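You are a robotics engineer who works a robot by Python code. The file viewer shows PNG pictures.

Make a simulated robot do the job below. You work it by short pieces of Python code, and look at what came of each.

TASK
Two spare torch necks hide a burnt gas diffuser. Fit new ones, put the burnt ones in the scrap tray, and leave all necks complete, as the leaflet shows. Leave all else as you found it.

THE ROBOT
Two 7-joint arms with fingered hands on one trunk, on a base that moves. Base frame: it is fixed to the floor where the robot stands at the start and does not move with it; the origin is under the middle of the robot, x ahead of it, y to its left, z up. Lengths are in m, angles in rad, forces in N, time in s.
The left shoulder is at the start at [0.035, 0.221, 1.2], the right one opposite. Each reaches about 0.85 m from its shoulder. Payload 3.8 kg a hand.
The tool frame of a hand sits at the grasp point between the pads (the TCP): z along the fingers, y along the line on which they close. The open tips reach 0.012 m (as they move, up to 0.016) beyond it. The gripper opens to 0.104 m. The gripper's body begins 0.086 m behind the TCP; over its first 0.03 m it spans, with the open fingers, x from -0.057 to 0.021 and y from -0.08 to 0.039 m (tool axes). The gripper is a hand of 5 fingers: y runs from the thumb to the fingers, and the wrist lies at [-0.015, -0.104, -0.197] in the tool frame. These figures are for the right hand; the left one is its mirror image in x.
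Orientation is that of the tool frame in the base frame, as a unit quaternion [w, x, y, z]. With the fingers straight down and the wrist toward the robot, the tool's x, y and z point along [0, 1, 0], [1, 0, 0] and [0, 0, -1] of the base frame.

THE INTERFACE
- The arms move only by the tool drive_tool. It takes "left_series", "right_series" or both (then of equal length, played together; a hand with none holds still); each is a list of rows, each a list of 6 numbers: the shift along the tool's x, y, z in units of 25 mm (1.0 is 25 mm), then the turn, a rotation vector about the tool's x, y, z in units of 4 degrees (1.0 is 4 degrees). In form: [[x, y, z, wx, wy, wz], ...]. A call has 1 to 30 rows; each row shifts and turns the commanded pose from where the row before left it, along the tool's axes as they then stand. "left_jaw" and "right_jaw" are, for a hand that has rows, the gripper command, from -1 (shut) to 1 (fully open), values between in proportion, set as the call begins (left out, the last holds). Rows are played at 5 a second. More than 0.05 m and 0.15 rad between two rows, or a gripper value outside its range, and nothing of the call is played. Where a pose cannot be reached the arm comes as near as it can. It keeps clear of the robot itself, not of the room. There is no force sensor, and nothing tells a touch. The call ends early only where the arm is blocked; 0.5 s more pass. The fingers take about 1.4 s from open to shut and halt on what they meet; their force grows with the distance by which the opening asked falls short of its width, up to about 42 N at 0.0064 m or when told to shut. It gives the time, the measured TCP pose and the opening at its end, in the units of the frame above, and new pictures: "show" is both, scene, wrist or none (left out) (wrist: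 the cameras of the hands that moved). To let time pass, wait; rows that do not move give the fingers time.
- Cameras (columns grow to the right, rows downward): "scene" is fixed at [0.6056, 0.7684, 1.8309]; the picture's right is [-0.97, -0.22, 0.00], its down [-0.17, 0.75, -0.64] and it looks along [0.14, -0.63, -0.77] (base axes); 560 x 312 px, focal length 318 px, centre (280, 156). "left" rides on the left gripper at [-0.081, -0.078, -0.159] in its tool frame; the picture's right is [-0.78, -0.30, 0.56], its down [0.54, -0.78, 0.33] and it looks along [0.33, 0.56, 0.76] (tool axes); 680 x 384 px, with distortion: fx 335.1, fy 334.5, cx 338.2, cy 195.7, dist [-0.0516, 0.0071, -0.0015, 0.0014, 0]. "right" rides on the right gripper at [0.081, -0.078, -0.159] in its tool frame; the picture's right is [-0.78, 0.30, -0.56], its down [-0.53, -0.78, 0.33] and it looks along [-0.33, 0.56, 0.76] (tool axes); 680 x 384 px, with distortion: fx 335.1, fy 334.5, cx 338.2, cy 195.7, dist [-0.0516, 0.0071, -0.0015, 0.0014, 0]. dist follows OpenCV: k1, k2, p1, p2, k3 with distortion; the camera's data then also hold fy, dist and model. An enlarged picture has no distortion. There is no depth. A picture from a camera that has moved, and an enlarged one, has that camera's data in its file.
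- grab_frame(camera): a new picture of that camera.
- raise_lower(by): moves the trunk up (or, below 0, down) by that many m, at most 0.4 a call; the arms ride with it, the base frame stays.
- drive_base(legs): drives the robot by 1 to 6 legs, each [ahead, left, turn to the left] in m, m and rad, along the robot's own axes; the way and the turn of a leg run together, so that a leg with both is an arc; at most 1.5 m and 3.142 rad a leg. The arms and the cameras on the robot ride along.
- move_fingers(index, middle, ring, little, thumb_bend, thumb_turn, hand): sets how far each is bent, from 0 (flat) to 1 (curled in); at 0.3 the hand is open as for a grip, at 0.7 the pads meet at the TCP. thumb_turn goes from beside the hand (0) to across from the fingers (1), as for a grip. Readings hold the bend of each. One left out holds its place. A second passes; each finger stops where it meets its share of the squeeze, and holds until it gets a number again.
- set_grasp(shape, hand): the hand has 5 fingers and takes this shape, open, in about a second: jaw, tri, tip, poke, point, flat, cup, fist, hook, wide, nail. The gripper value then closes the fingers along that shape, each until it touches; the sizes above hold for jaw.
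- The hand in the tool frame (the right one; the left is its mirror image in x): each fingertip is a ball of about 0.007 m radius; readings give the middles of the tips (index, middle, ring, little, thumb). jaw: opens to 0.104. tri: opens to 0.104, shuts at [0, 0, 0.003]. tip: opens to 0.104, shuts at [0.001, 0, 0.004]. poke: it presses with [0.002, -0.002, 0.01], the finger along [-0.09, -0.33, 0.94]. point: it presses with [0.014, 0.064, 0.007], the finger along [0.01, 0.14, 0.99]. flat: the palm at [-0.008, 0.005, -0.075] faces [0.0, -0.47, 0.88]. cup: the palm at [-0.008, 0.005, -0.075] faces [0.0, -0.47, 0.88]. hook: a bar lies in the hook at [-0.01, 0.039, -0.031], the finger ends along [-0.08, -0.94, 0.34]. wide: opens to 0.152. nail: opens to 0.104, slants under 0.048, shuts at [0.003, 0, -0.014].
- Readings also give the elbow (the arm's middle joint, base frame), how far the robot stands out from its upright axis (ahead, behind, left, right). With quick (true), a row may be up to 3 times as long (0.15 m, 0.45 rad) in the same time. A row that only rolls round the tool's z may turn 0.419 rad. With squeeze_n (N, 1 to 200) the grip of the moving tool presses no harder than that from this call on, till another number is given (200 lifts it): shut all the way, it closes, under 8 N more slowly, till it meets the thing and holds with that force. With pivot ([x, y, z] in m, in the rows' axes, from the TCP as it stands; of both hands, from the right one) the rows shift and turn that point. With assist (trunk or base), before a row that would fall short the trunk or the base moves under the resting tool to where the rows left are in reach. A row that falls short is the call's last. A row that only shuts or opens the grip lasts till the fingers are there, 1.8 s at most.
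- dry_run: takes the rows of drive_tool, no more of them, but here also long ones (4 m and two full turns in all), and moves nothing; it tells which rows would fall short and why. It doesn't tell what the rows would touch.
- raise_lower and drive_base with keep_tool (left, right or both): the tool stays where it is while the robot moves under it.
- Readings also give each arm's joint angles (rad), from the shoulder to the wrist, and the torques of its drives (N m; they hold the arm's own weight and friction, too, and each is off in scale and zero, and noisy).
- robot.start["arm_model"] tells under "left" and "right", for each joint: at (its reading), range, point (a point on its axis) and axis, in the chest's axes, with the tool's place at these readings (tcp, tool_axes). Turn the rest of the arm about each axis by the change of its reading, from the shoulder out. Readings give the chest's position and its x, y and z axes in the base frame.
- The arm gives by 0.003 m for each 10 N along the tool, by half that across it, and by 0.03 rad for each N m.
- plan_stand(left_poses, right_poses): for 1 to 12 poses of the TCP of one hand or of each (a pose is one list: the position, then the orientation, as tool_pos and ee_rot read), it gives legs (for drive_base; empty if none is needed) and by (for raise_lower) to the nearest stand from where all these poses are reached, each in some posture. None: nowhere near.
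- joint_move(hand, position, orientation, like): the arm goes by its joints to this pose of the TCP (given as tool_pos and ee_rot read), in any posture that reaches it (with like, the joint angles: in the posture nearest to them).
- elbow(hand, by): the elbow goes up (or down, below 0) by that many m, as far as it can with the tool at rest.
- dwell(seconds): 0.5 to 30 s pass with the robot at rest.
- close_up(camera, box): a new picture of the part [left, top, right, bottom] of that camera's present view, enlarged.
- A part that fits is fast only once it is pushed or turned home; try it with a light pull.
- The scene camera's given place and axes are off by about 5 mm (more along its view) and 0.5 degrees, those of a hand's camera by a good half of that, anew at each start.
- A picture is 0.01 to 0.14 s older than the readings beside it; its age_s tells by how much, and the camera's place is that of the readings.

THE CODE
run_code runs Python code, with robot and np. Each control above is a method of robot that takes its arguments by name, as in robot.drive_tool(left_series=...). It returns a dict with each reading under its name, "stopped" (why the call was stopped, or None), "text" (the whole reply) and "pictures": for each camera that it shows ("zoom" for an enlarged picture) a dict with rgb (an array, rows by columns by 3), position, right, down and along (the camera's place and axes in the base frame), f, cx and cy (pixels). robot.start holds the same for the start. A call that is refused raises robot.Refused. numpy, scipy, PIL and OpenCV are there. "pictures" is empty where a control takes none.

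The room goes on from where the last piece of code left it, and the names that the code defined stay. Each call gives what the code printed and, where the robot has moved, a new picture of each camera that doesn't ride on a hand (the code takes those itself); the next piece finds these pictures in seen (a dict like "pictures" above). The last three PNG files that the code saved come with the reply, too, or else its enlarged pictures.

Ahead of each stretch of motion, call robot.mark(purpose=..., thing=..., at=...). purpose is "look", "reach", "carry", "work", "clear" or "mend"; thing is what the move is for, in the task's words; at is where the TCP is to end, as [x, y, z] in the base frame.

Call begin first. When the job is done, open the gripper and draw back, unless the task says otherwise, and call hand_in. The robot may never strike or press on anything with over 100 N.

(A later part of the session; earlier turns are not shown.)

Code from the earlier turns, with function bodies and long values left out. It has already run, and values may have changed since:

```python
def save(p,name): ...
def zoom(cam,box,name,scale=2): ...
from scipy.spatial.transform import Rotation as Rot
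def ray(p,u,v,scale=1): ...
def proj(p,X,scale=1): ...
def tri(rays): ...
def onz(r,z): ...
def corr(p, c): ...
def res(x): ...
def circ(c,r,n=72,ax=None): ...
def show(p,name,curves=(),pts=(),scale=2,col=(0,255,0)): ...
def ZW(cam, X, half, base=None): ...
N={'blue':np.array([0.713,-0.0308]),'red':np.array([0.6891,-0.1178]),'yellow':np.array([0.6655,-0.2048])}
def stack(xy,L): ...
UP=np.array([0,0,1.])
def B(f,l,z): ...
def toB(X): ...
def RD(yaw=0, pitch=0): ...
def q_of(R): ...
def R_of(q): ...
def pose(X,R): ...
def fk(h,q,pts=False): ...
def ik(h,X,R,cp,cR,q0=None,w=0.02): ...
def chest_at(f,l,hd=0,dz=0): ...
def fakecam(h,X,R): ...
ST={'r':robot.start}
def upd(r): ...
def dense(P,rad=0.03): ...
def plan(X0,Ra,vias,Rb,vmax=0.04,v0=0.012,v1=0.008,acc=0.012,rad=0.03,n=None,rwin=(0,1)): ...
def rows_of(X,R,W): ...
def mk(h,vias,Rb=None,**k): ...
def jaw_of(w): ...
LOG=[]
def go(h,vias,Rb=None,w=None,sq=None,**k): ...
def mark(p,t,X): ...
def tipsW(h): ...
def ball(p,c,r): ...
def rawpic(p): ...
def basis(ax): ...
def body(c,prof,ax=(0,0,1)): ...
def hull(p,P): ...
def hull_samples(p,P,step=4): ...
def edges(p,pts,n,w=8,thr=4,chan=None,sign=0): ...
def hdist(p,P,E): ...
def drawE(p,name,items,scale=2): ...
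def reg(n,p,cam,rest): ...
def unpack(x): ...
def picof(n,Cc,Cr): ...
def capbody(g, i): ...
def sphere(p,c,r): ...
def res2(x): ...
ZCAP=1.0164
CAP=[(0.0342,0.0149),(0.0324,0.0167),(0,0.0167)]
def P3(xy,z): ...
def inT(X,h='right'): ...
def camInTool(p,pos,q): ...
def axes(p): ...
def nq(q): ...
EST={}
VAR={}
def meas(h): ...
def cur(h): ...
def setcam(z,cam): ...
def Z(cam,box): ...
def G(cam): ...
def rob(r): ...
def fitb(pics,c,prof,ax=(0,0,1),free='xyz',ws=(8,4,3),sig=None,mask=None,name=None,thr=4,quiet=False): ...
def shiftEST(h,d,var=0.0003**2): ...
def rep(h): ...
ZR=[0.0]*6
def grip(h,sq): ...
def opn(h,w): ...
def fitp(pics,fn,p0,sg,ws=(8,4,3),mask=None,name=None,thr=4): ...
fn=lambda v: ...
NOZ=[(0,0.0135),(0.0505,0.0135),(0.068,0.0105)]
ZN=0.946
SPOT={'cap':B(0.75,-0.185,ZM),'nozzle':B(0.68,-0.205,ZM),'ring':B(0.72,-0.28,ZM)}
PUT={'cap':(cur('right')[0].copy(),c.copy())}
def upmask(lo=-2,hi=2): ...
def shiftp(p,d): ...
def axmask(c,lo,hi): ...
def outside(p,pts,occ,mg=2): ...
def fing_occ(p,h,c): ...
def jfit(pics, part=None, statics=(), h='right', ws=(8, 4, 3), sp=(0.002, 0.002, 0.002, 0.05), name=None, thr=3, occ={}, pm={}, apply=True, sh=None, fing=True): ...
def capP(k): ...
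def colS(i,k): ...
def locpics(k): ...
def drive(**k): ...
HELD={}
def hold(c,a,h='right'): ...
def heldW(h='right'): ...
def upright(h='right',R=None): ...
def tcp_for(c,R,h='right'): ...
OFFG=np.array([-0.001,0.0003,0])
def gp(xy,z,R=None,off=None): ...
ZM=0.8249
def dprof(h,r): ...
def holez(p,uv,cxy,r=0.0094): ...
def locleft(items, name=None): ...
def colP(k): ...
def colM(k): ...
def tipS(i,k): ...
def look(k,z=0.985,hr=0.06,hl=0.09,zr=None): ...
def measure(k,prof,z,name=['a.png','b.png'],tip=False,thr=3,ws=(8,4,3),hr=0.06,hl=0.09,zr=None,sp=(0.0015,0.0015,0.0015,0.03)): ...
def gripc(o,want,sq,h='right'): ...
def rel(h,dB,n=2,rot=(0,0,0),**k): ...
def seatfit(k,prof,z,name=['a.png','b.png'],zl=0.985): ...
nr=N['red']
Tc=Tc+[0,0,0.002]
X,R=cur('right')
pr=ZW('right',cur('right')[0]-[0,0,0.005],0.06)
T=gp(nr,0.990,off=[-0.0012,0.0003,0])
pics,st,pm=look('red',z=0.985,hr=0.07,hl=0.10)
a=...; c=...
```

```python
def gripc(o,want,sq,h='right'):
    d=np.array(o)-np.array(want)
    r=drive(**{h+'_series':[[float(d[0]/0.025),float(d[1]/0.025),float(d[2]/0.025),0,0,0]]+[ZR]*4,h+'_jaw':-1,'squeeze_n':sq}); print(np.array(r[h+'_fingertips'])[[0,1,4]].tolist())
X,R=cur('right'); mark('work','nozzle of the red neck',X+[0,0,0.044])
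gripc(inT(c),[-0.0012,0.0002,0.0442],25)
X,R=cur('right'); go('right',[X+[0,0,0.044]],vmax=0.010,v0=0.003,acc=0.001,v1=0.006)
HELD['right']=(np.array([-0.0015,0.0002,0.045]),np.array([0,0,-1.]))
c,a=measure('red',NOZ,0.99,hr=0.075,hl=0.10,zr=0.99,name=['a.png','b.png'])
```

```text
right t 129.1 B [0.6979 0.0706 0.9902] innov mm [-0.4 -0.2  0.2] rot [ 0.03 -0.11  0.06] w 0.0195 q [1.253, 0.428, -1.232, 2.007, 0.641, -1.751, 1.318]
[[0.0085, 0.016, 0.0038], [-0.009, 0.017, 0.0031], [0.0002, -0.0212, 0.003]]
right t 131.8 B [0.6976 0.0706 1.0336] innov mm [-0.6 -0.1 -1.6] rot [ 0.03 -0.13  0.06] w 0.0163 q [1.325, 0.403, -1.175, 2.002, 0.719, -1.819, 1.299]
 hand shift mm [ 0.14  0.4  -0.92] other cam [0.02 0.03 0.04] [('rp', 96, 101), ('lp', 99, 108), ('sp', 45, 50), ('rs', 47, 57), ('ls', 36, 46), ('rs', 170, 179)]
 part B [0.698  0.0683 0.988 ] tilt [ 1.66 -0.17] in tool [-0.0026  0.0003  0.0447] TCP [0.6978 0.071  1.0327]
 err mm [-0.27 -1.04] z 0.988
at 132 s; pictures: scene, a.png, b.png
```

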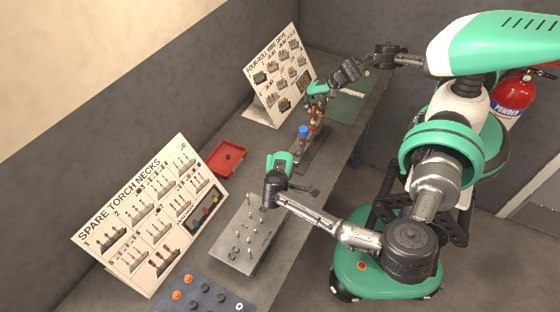

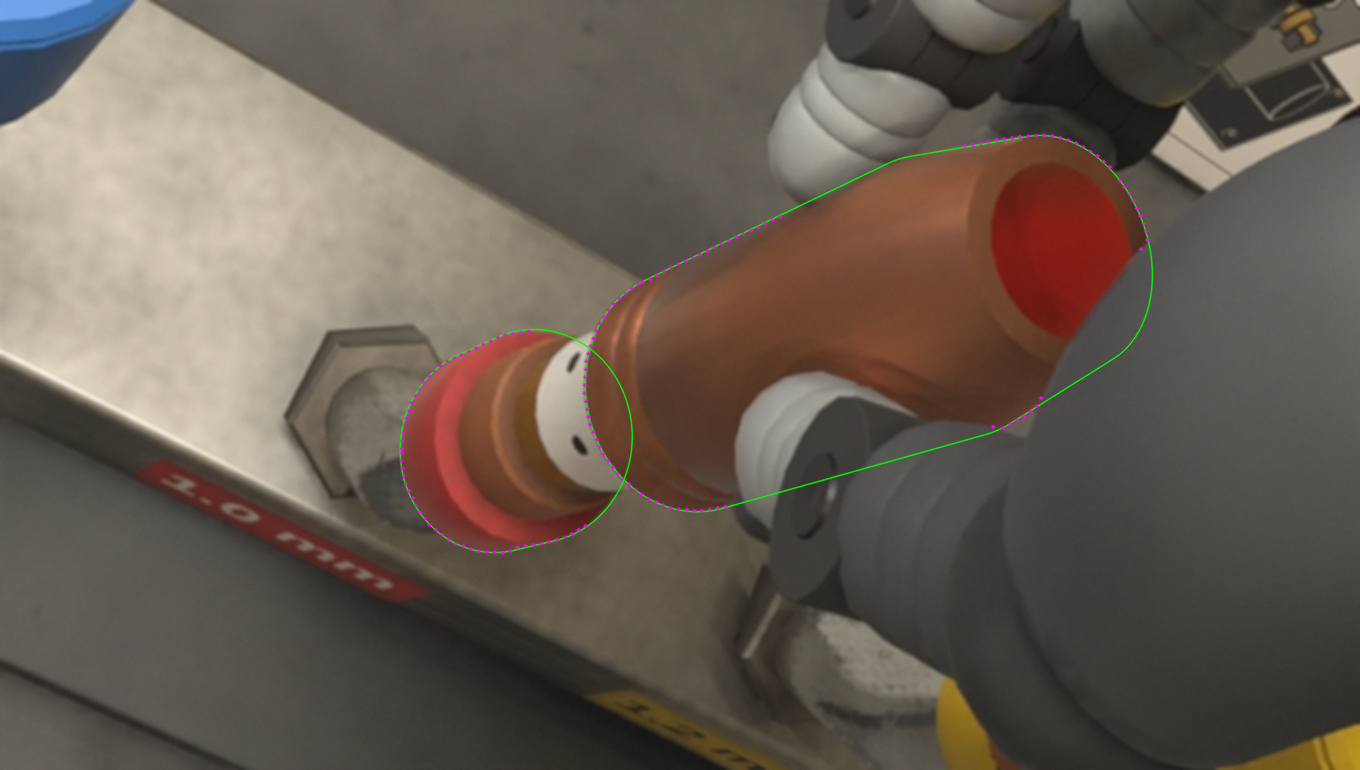

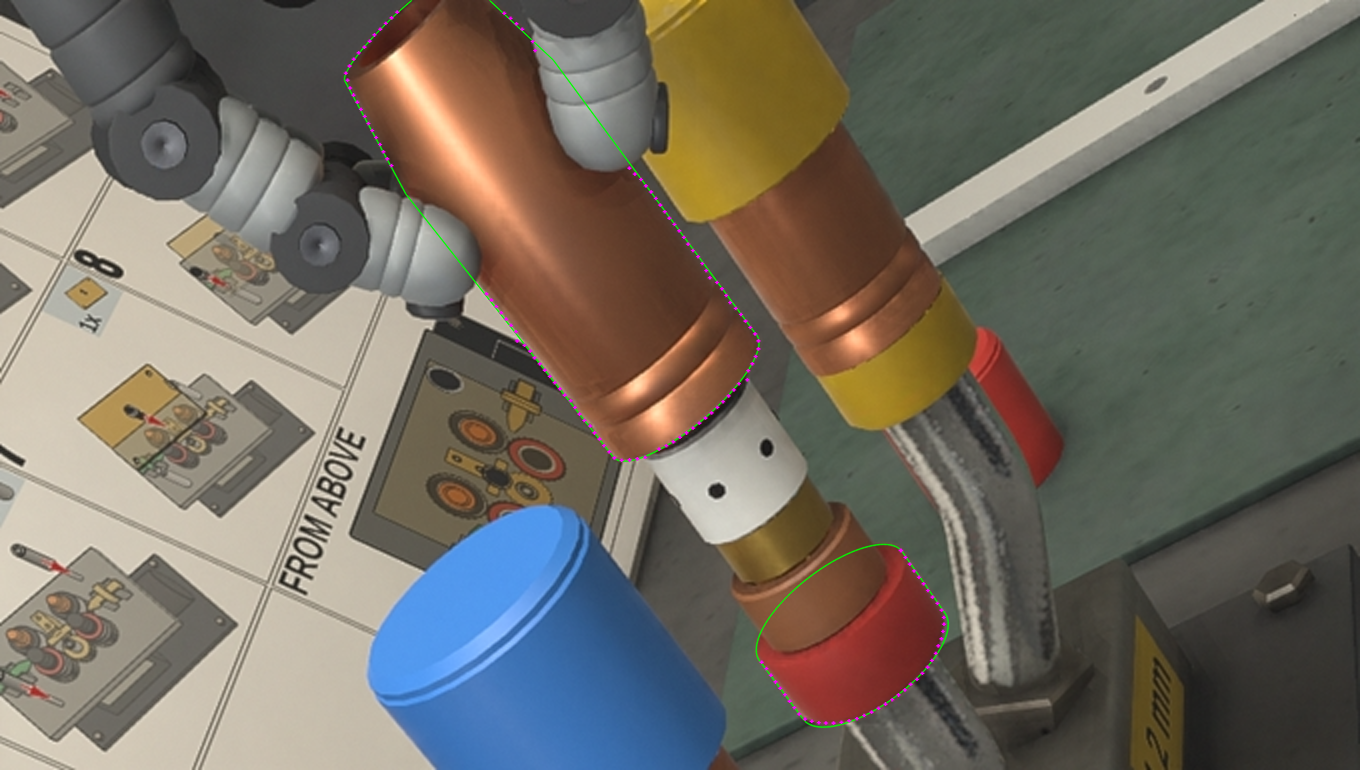

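```python
Rn=upright(R=cur('right')[1]); T=tcp_for(P3(nr,0.9655),Rn)
mark('work','nozzle on the red neck',tcp_for(P3(nr,ZN),Rn))
go('right',[tcp_for(P3(nr,0.982),Rn),T],Rn,rad=0.003,vmax=0.006,v0=0.004,v1=0.003,acc=0.001,rwin=(0,0.4))
c,a=measure('red',NOZ,0.985,hr=0.07,hl=0.10,zr=0.98,name=['a.png','b.png']); print(ST['r']['right_joint torques'])
```

```text
right t 133.3 B [0.6964 0.0719 1.0104] innov mm [-1.1 -0.8  0.8] rot [-1.42 -0.35  0.04] w 0.0162 q [1.288, 0.417, -1.218, 2.025, 0.653, -1.785, 1.323]
 hand shift mm [-0.31  0.45  0.55] other cam [-0.    0.03  0.03] [('rp', 90, 100), ('lp', 97, 122), ('sp', 46, 49), ('rs', 24, 61), ('ls', 34, 46), ('rs', 162, 180)]
 part B [0.6973 0.0701 0.9663] tilt [ 0.21 -0.5 ] in tool [-0.002   0.0001  0.0447] TCP [0.6961 0.0724 1.0109]
 err mm [-0.97  0.71] z 0.9663
[15.95, -0.23, 9.72, 0.86, -0.67, 0.37, -0.12]
at 133 s; pictures: scene, a.png, b.png
```

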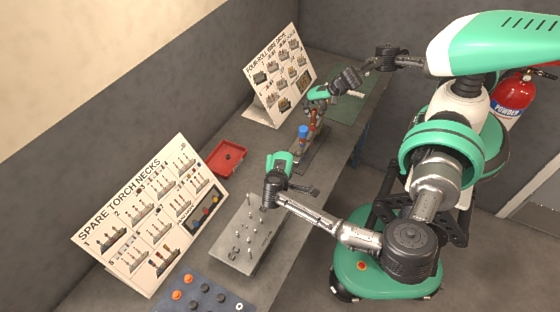

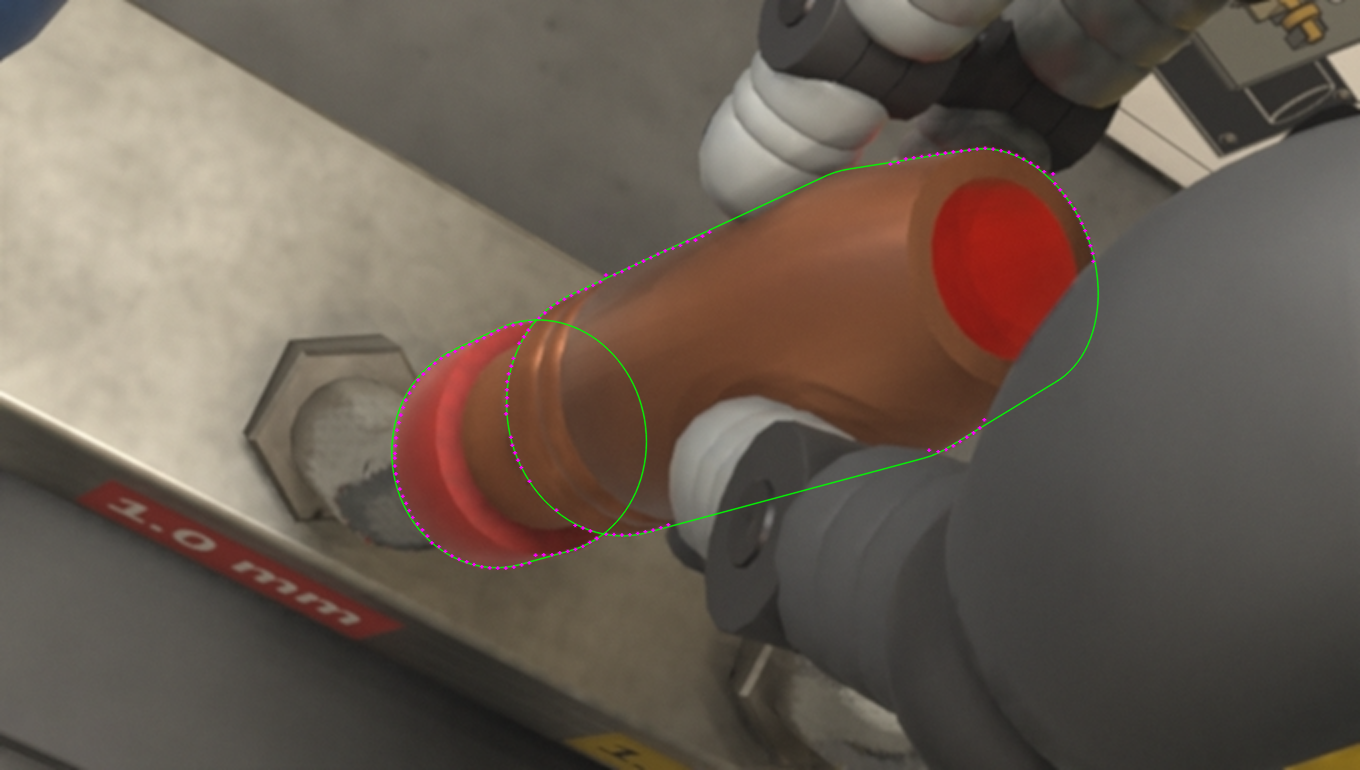

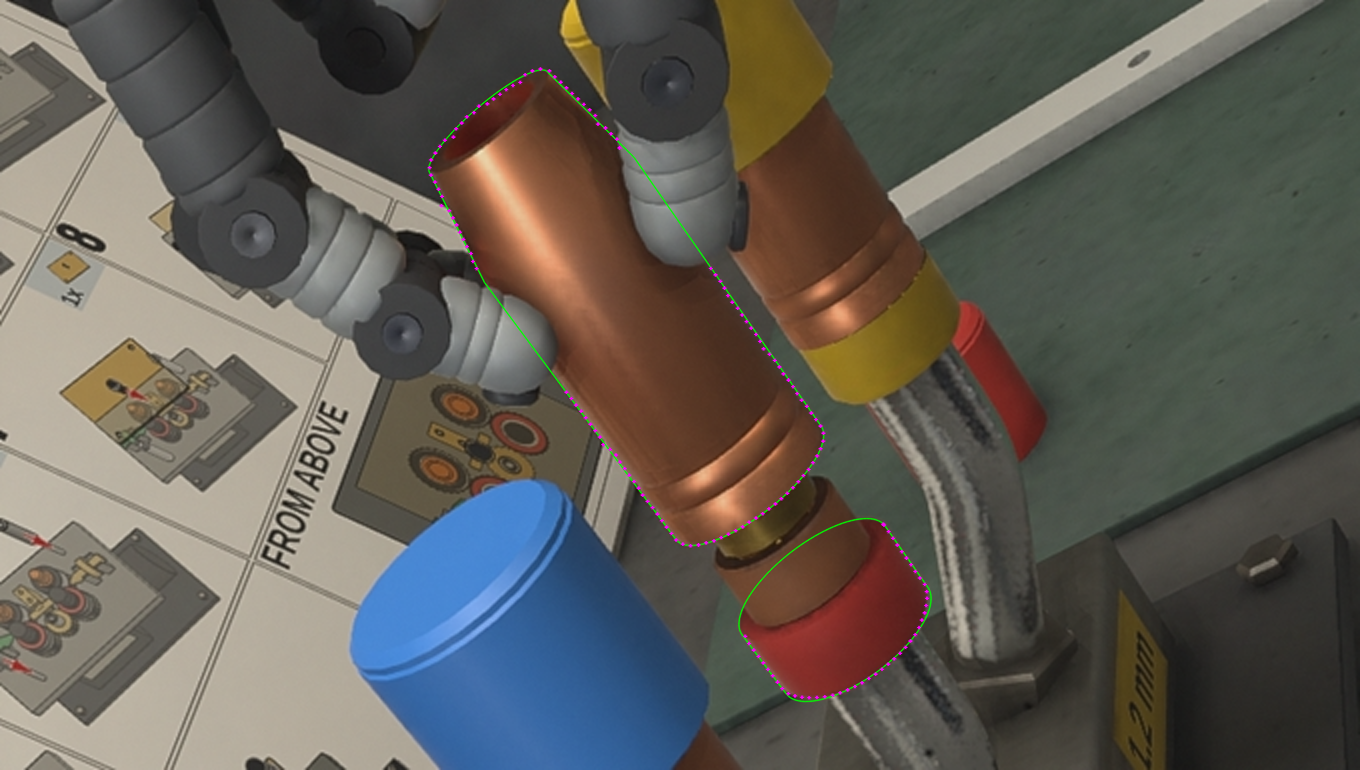

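```python
X,R=cur('right'); T1=X+B(0.0008,-0.0006,-0.004); Tc=X+B(0.0007,-0.0012,0.9400-0.9663)
go('right',[T1,P3(T1,Tc[2]+0.008),Tc],R,rad=0.001,vmax=0.004,v0=0.003,v1=0.002,acc=0.001,w=0,sq=32)
c,a=seatfit('red',NOZ,ZN+0.0003,zl=0.975)
```

```text
!! large deviation right [0.0068 0.0031 0.0044]
right t 135.4 B [0.7025 0.076  0.989 ] innov mm [5.7 4.8 4.4] rot [-1.95 -0.08 -0.16] w 0.0105 q [1.253, 0.426, -1.246, 2.016, 0.6, -1.738, 1.328]
 hand shift mm [0.78 0.32 0.37] other cam [-0.    0.07 -0.13] [('rs', 30, 64), ('ls', 7, 18), ('rs', 159, 183)]
 TCP [0.7033 0.0763 0.9894]
 hand shift mm [-0.01  0.    0.02] other cam [-0.01  0.09 -0.18] [('rp', 35, 78), ('lp', 13, 40), ('sp', 21, 47), ('rs', 28, 55), ('ls', 7, 19), ('rs', 160, 182)]
 part B [0.6974 0.0688 0.9481] tilt [-1.18  0.47] in tool [-0.0074 -0.0073  0.0411] TCP [0.7033 0.0763 0.9894]
 err mm [-0.92 -0.52] cmd [0.6968 0.0712 0.9846] [9.32, 2.79, 2.66, 1.16, 1.45, -4.22, -0.55]
at 135 s; pictures: scene, a.png, b.png
```

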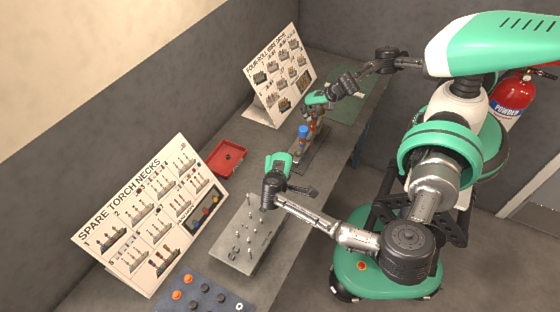

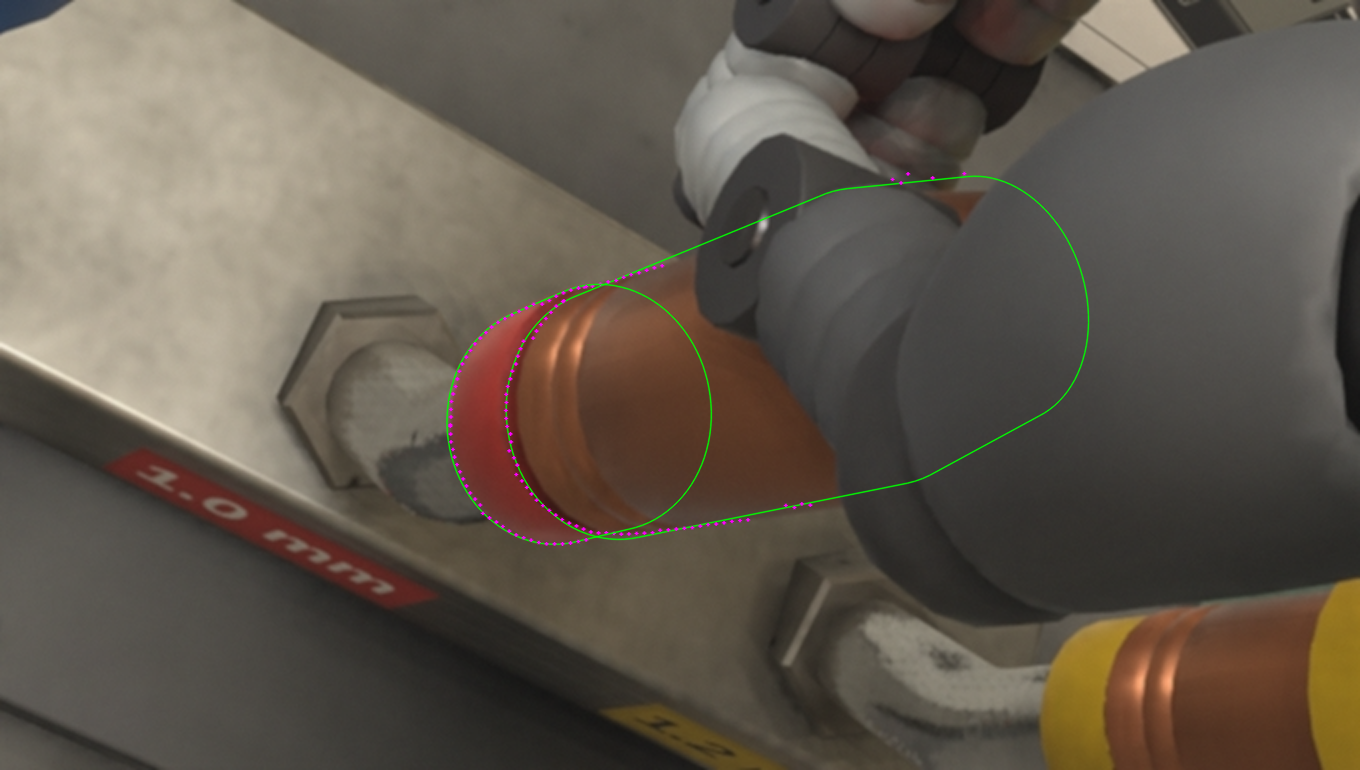

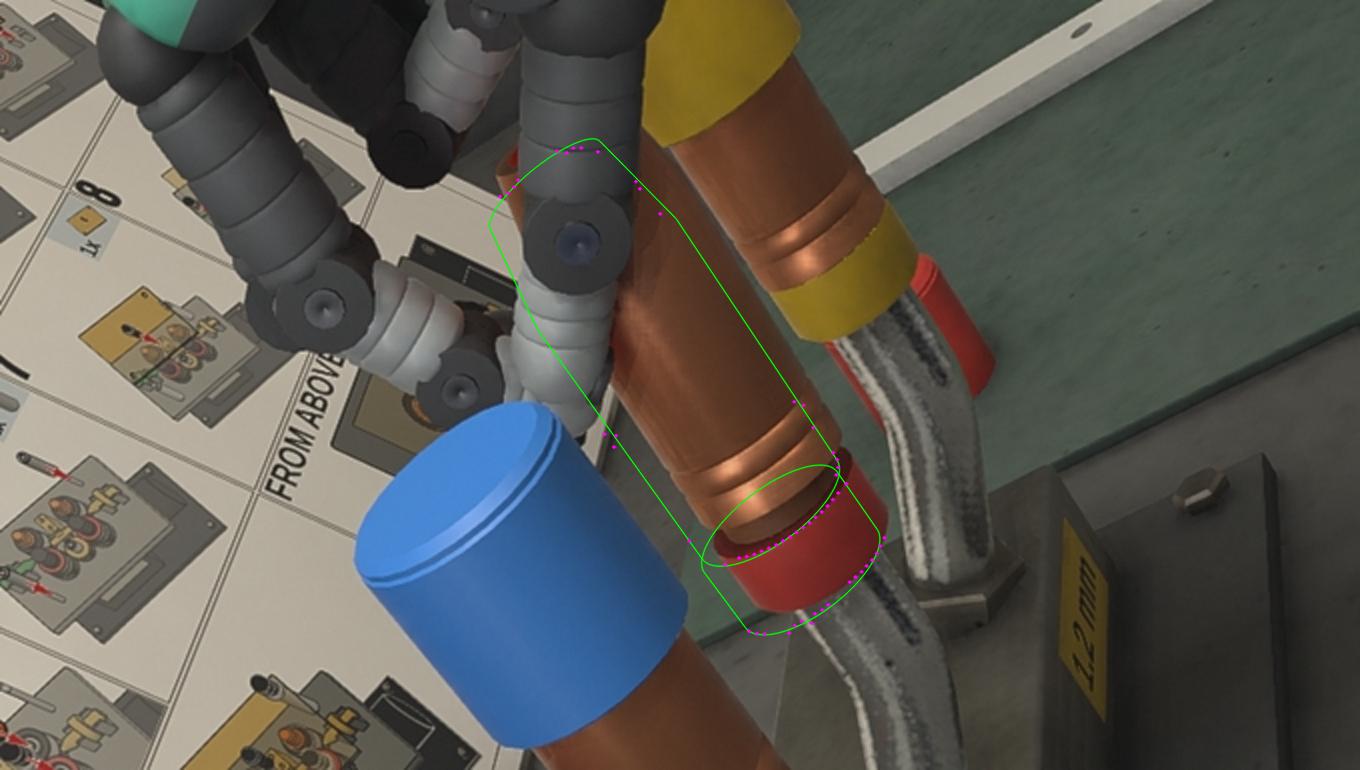

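```python
print(ST['r']['text'])
pS=ZW('scene',P3(nr,0.99),0.18); show(pS,'a.png')
b=G('right'); show(b,'b.png')
tp=tipsW('right'); print([toB(t-P3(nr,0)) for t in tp])
```

```text
time: 135.4
left_tool_pos: [0.7344, 0.1786, 1.0266]
left_ee_rot: [0.206, 0.977, 0.045, 0.01]
left_width: 0.0384
left_shape: tri
left_bend: [0.56, 0.56, 0.95, 0.96, 0.55, 1.0]
left_fingertips: [[-0.0085, 0.0263, 0.0045], [0.0081, 0.0257, 0.0048], [0.0254, -0.0072, -0.0553], [0.036, -0.0073, -0.062], [0.0003, -0.027, 0.0029]]
left_joint angles: [0.304, 1.745, -0.428, 1.852, 2.8, -0.96, -1.524]
left_joint torques: [7.0, 11.02, 7.46, -1.93, 0.62, -0.1, -0.01]
left_elbow: [0.4333, 0.4726, 1.2454]
right_tool_pos: [0.6975, -0.1115, 0.9887]
right_ee_rot: [0.014, 0.794, 0.608, 0.01]
right_width: 0.0105
right_shape: tri
right_bend: [0.7, 0.7, 1.0, 1.0, 0.72, 0.99]
right_fingertips: [[0.0068, 0.0093, 0.0034], [-0.0062, 0.0098, 0.0007], [-0.0245, -0.004, -0.0662], [-0.0365, -0.0063, -0.0707], [0.0084, 0.0036, -0.0039]]
right_joint angles: [1.253, 0.426, -1.246, 2.016, 0.6, -1.738, 1.328]
right_joint torques: [9.32, 2.79, 2.66, 1.16, 1.45, -4.22, -0.55]
right_elbow: [0.447, -0.3878, 1.0986]
right joints allow a turn about the tool's z of: [1.745, -4.014]
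trunk travel left (down, up): [-0.275, 0.181]
robot x, y, heading: [0.2492, -0.0063, -0.269]
stands out: [0.514, 0.392, 0.576, 0.372]
chest position: [0.2469, -0.0035, 1.2043]
chest axes: [[0.9611, -0.2612, -0.0899], [0.2621, 0.965, -0.0023], [0.0874, -0.0214, 0.9959]]
[array([0.0144, 0.0137, 0.9863]), array([0.0148, 0.0008, 0.989 ]), array([-0.0012, -0.0175,  1.0554]), array([-0.0036, -0.0295,  1.0599]), array([0.0084, 0.0153, 0.9934])]
at 135 s; pictures: a.png, b.png
```

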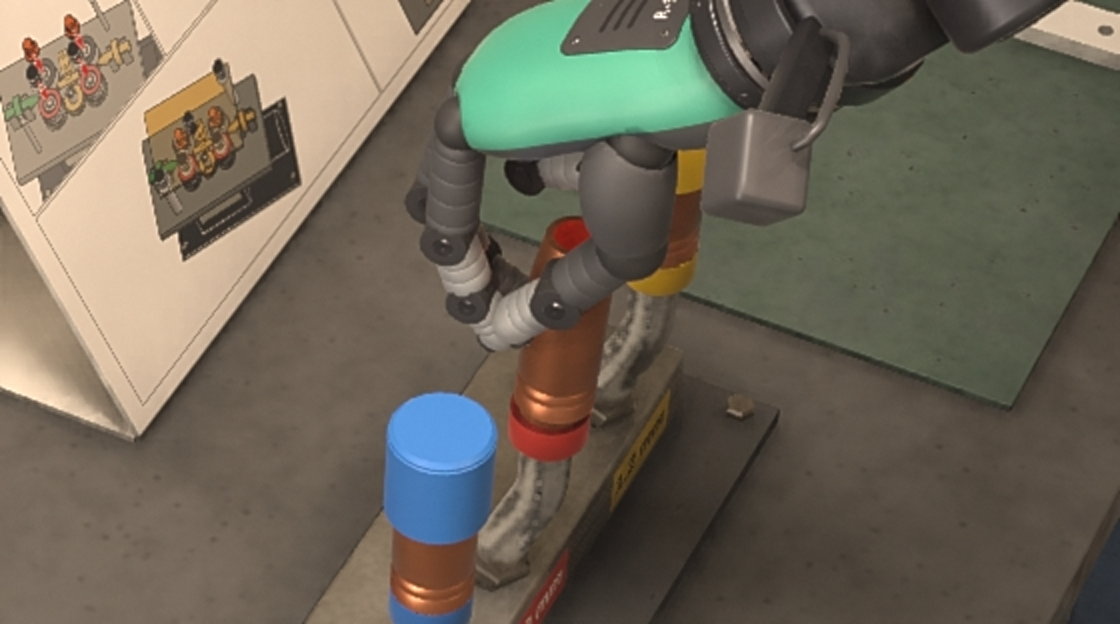

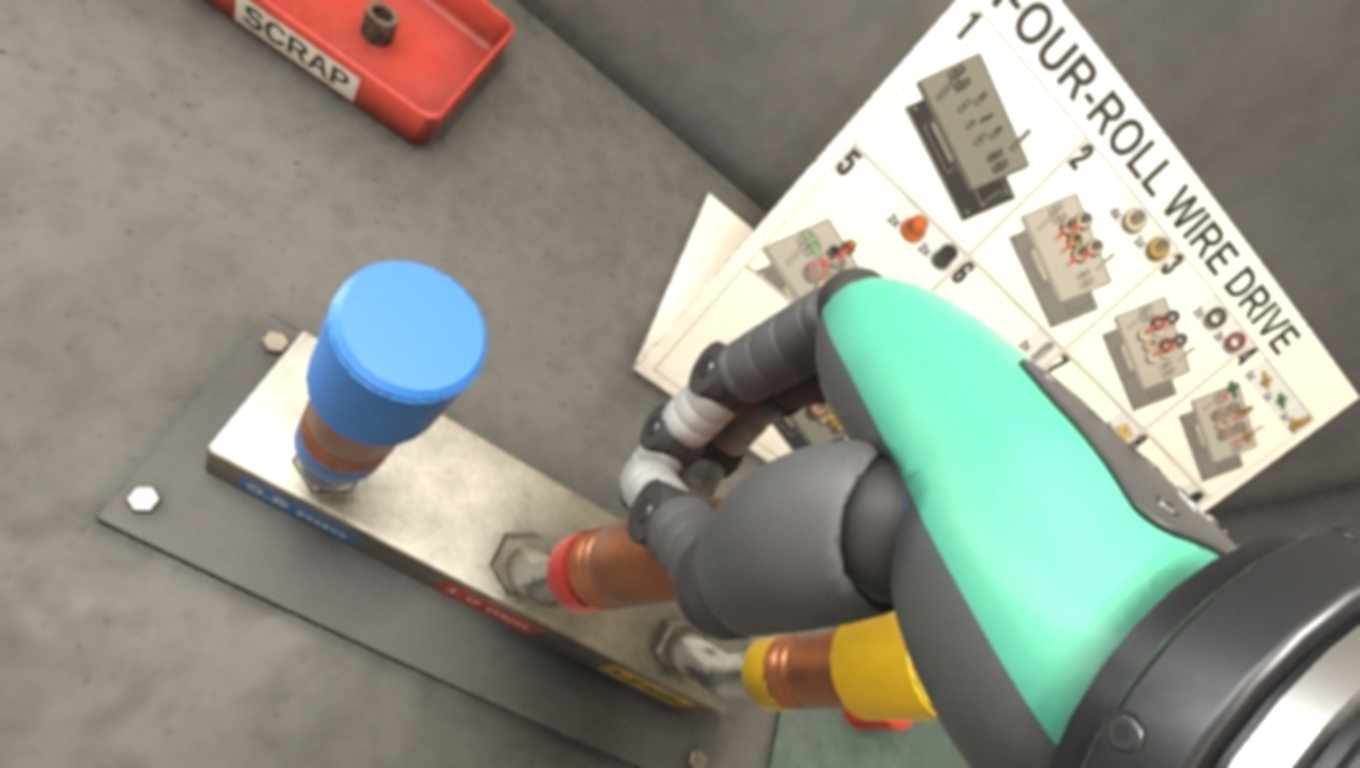

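```python
import inspect
p1=ZW('right',P3(N['red'],0.985),0.07); p2=ZW('left',P3(N['red'],0.99),0.11); p3=ZW('scene',P3(N['red'],0.99),0.2)
show(p1,'a.png');show(p2,'b.png');show(p3,'c.png')
```

```text
at 135 s; pictures: a.png, b.png, c.png
```

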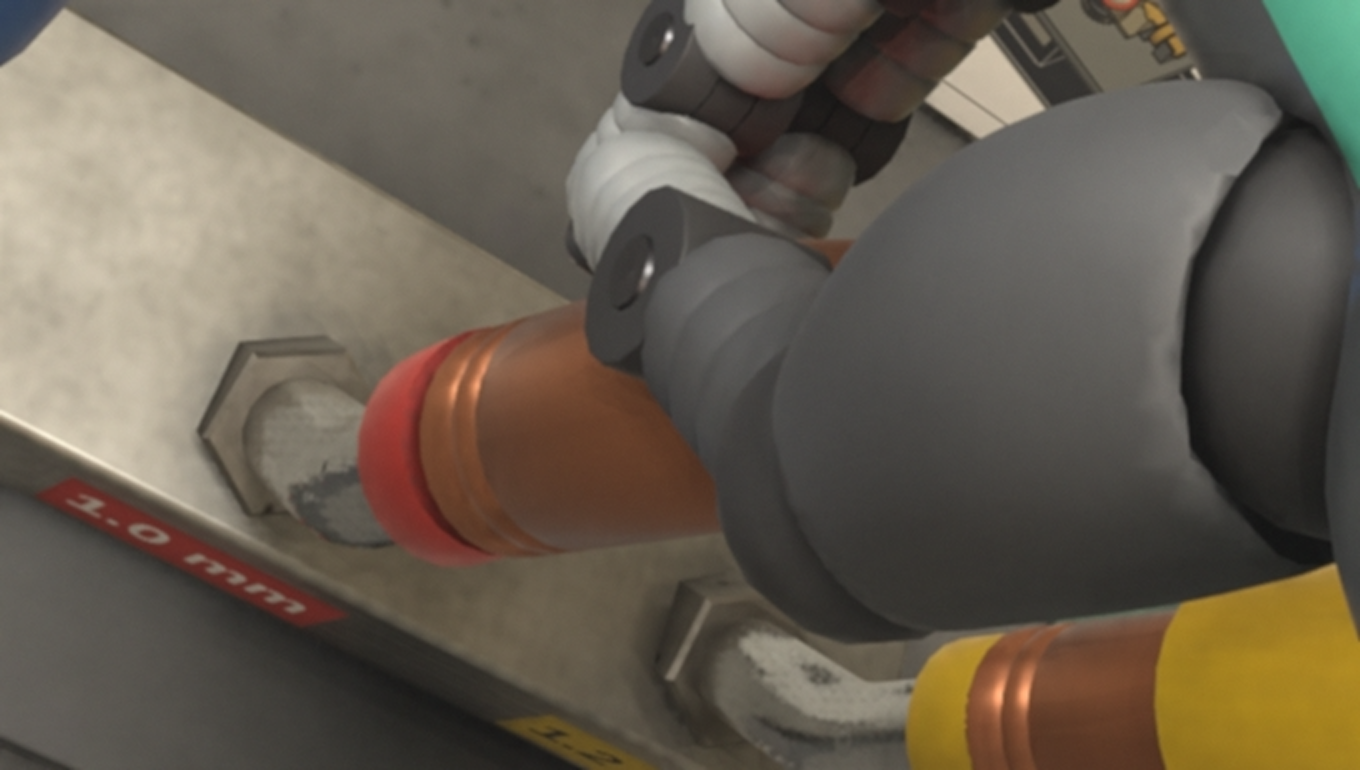

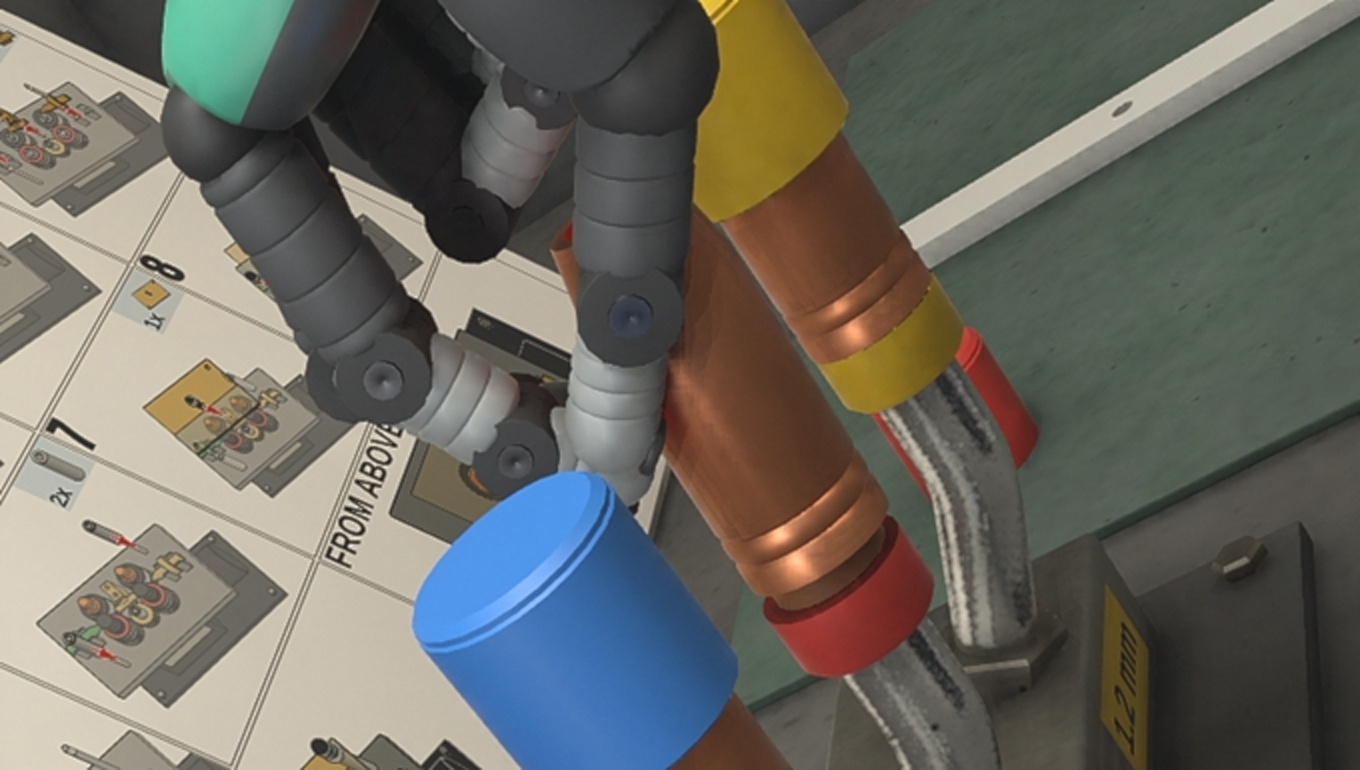

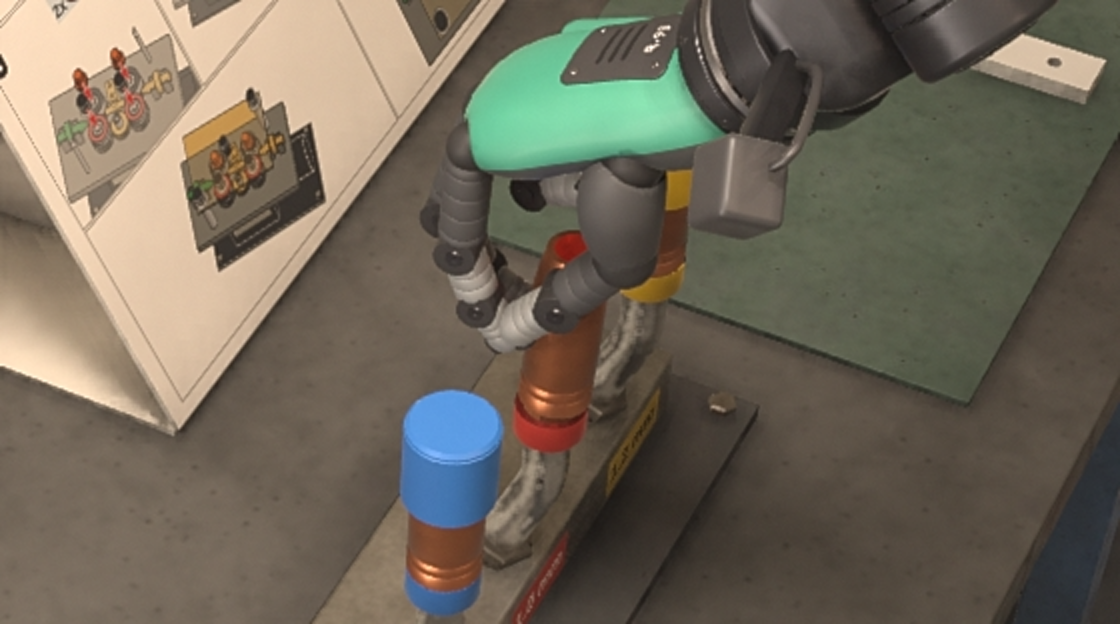

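```python
for i,(k,t,lp,lq,rp,rq) in list(enumerate(LOG))[-42:]:
    if 'right_series' in k:
        s=np.array(k['right_series']); 
        print(i,round(t,1),len(s),'d(tool mm)',(s[:,:3].sum(0)*25).round(1),'rot',(s[:,3:].sum(0)*4).round(1),'jaw',None if 'right_jaw' not in k else round(k['right_jaw'],2),'sq',k.get('squeeze_n'),'meas',toB(np.array(rp)).round(4))
print(NOZ,CAP,OFFG)
print({k:v for k,v in ST['r'].items() if k.startswith('right')})
print(toB(Tc),toB(cur('right')[0]),toB(P3(N['red'],0)))
```

```text
21 56.2 19 d(tool mm) [ 380.3    3.9 -212.6] rot [-0.1  0.1  0.1] jaw None sq None meas [ 0.6981 -0.0196  1.0535]
24 62.5 4 d(tool mm) [-1.1 -3.7 32. ] rot [-2.9  0.6 -0.1] jaw None sq None meas [ 0.6963 -0.0212  1.0208]
25 64.2 7 d(tool mm) [-2.7 -0.4 35.9] rot [1.5 2.4 0.1] jaw None sq None meas [ 0.6962 -0.0213  0.9837]
26 65.1 3 d(tool mm) [-0.  -0.2  6.7] rot [-0.8 -1.4 -0.1] jaw None sq None meas [ 0.6968 -0.0225  0.9803]
27 66.7 1 d(tool mm) [0. 0. 0.] rot [0. 0. 0.] jaw -0.23 sq None meas [ 0.6962 -0.0229  0.9781]
28 70.7 18 d(tool mm) [-257.3   23.1  136.8] rot [ 2.1 -1.7 -0.1] jaw None sq None meas [ 0.7192 -0.2801  0.8366]
29 72.2 5 d(tool mm) [0.  1.  0.7] rot [0. 0. 0.] jaw -1 sq 10 meas [ 0.7191 -0.28    0.8378]
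30 76.0 17 d(tool mm) [ 260.8  -21.  -189.1] rot [-0.  -0.4  0.1] jaw None sq None meas [ 0.6999 -0.0198  1.0239]
31 77.7 7 d(tool mm) [-0.  -3.1 22.5] rot [-0.   0.4 -0. ] jaw None sq None meas [ 0.6966 -0.0183  0.9999]
32 78.7 4 d(tool mm) [-1.2  0.   6.5] rot [-1.5 -0.3 -0. ] jaw None sq None meas [ 0.6972 -0.0213  0.997 ]
33 80.4 1 d(tool mm) [0. 0. 0.] rot [0. 0. 0.] jaw -0.1 sq None meas [ 0.6958 -0.0207  0.996 ]
34 83.6 14 d(tool mm) [-182.8  -16.2  126. ] rot [ 1.3  0.  -0. ] jaw None sq None meas [ 0.6819 -0.2029  0.8704]
35 84.4 2 d(tool mm) [ 1.1 -1.7 -0. ] rot [0. 0. 0.] jaw -1 sq 22 meas [ 0.6804 -0.2013  0.87  ]
36 88.1 15 d(tool mm) [ 181.2   18.8 -191.4] rot [1.7 0.8 0. ] jaw None sq None meas [ 0.6969 -0.0206  1.061 ]
37 89.2 4 d(tool mm) [ 2.7 -0.8 16.5] rot [-2.7 -1.6 -0.1] jaw None sq None meas [ 0.6985 -0.0175  1.0439]
38 91.6 10 d(tool mm) [ 0.8 -2.6 38.2] rot [0. 0. 0.] jaw None sq None meas [ 0.6952 -0.0195  1.0068]
39 93.2 7 d(tool mm) [ 1.3  0.8 20. ] rot [ 0.3  0.4 -0.1] jaw None sq None meas [ 0.6969 -0.0151  0.993 ]
40 93.9 3 d(tool mm) [-2.4 -0.   1. ] rot [0. 0. 0.] jaw None sq None meas [ 0.6971 -0.0173  0.9925]
41 94.9 4 d(tool mm) [-1.  -0.6  4. ] rot [0. 0. 0.] jaw -1 sq 32 meas [ 0.6953 -0.0177  0.9888]
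42 95.9 3 d(tool mm) [2.4 1.7 0.7] rot [0. 0. 0.] jaw None sq None meas [ 0.6965 -0.0154  0.9878]
43 97.2 4 d(tool mm) [  0.2   0.2 -10. ] rot [0. 0. 0.] jaw None sq None meas [ 0.6986 -0.0172  0.9898]
44 98.9 1 d(tool mm) [0. 0. 0.] rot [0. 0. 0.] jaw 0.02 sq None meas [ 0.6977 -0.0176  0.9913]
45 102.3 15 d(tool mm) [-166.3   49.8  148.9] rot [0.8 0.8 0. ] jaw None sq None meas [ 0.7475 -0.1849  0.8439]
46 103.8 1 d(tool mm) [0. 0. 0.] rot [0. 0. 0.] jaw -1 sq 25 meas [ 0.7479 -0.1848  0.8441]
47 107.3 15 d(tool mm) [ 166.5  -49.5 -193.8] rot [ 0.1 -0.2  0.2] jaw None sq None meas [ 0.6977 -0.0183  1.0394]
48 109.1 8 d(tool mm) [-0.6 -2.8 34.1] rot [-1.2 -0.4 -0. ] jaw None sq None meas [ 0.696  -0.0185  1.0042]
49 110.4 5 d(tool mm) [ 0.  -0.7  9.5] rot [0. 0. 0.] jaw None sq None meas [ 0.697  -0.0174  1.0001]
50 111.2 3 d(tool mm) [-0.   0.2 -7.5] rot [0. 0. 0.] jaw None sq None meas [ 0.6971 -0.0181  1.0027]
51 112.1 3 d(tool mm) [ 0.4 -0.4  8.5] rot [0. 0. 0.] jaw None sq None meas [ 0.6963 -0.0171  0.9998]
52 113.1 3 d(tool mm) [ 0.  0. -4.] rot [0. 0. 0.] jaw 0.08 sq None meas [ 0.6954 -0.018   0.9974]
53 115.5 9 d(tool mm) [88.9  2.7 -4.7] rot [ 0.9  0.3 -0.1] jaw None sq None meas [0.6983 0.0719 1.0033]
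54 117.2 1 d(tool mm) [0. 0. 0.] rot [0. 0. 0.] jaw -1 sq 20 meas [0.6983 0.0719 1.0036]
55 117.9 1 d(tool mm) [-0.  0. -2.] rot [0. 0. 0.] jaw None sq None meas [0.6981 0.0709 1.004 ]
56 122.1 19 d(tool mm) [-254.5   52.1  159.5] rot [ 0.4  0.  -0.1] jaw None sq None meas [ 0.749  -0.1827  0.846 ]
57 123.8 1 d(tool mm) [0. 0. 0.] rot [0. 0. 0.] jaw -0.04 sq None meas [ 0.7489 -0.1837  0.8449]
58 127.6 17 d(tool mm) [ 254.   -51.  -144.7] rot [ 0.   0.1 -0. ] jaw None sq None meas [0.6997 0.0695 0.9896]
59 129.1 5 d(tool mm) [ 0.3 -1.6 -0. ] rot [0. 0. 0.] jaw -1 sq 25 meas [0.6978 0.0711 0.9902]
60 131.8 8 d(tool mm) [ -0.1  -0.  -44. ] rot [-0.  0.  0.] jaw None sq None meas [0.6974 0.0709 1.0329]
61 133.3 5 d(tool mm) [ 1.3 -1.5 22.5] rot [-1.7 -0.2  0. ] jaw None sq None meas [0.6969 0.0721 1.0105]
62 135.4 8 d(tool mm) [-1.   0.  26.3] rot [-0.  0.  0.] jaw -1.0 sq 32 meas [0.7022 0.0761 0.9887]
[(0, 0.0135), (0.0505, 0.0135), (0.068, 0.0105)] [(0.0342, 0.0149), (0.0324, 0.0167), (0, 0.0167)] [-0.001   0.0003  0.    ]
{'right_tool_pos': [0.6975, -0.1115, 0.9887], 'right_ee_rot': [0.014, 0.794, 0.608, 0.01], 'right_width': 0.0105, 'right_shape': 'tri', 'right_bend': [0.7, 0.7, 1.0, 1.0, 0.72, 0.99], 'right_fingertips': [[0.0068, 0.0093, 0.0034], [-0.0062, 0.0098, 0.0007], [-0.0245, -0.004, -0.0662], [-0.0365, -0.0063, -0.0707], [0.0084, 0.0036, -0.0039]], 'right_joint angles': [1.253, 0.426, -1.246, 2.016, 0.6, -1.738, 1.328], 'right_joint torques': [9.32, 2.79, 2.66, 1.16, 1.45, -4.22, -0.55], 'right_elbow': [0.447, -0.3878, 1.0986], "right joints allow a turn about the tool's z of": [1.745, -4.014]}
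[0.6968 0.0712 0.9846] [0.7033 0.0763 0.9894] [0.6983 0.0694 0.    ]
at 135 s; pictures: none, as the robot has not moved
```

```python
Rc=RD()@Rot.from_rotvec(np.radians([-1.4,-0.35,0])).as_matrix()
EST['right']=(Tc.copy(),Rc); VAR['right']=0.001**2
T=B(0.7015,0.0815,0.9895)
mark('mend','red nozzle',T)
d=toB(T-Tc); r=rel('right',d,n=2)
print(np.array(r['right_fingertips'])[[0,1,4]].tolist(),r['right_joint torques'])
r=opn('right',0.05)
print(np.array(r['right_fingertips'])[[0,1,4]].tolist(),r['right_joint torques'])
Tc=T.copy()
p1=ZW('right',P3(N['red'],0.985),0.07); p2=ZW('left',P3(N['red'],0.99),0.11)
show(p1,'a.png');show(p2,'b.png')
```

```text
!! large deviation right [ 0.005  -0.0022 -0.0007]
right t 136.3 B [0.7069 0.0807 0.9888] innov mm [ 5.4 -0.8 -0.7] rot [-1.71 -0.4   0.09] w 0.0034 q [1.262, 0.393, -1.248, 1.972, 0.6, -1.742, 1.319]
[[0.0116, 0.0048, 0.0021], [-0.008, 0.0035, 0.0005], [0.0031, 0.0098, -0.0059]] [14.04, -1.58, 6.68, 3.11, 0.96, -0.75, -0.1]
!! large deviation right [-0.0044  0.0025  0.0002]
right t 137.6 B [0.7021 0.082  0.989 ] innov mm [-4.9  1.2  0.2] rot [-1.41 -0.32 -0.03] w 0.0514 q [1.258, 0.393, -1.25, 1.979, 0.604, -1.745, 1.325]
[[0.0093, 0.0322, 0.0031], [-0.0097, 0.0317, 0.0041], [0.0005, -0.0344, 0.0031]] [16.53, -0.35, 9.47, 1.23, -0.53, 0.17, -0.18]
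at 138 s; pictures: scene, a.png, b.png
```

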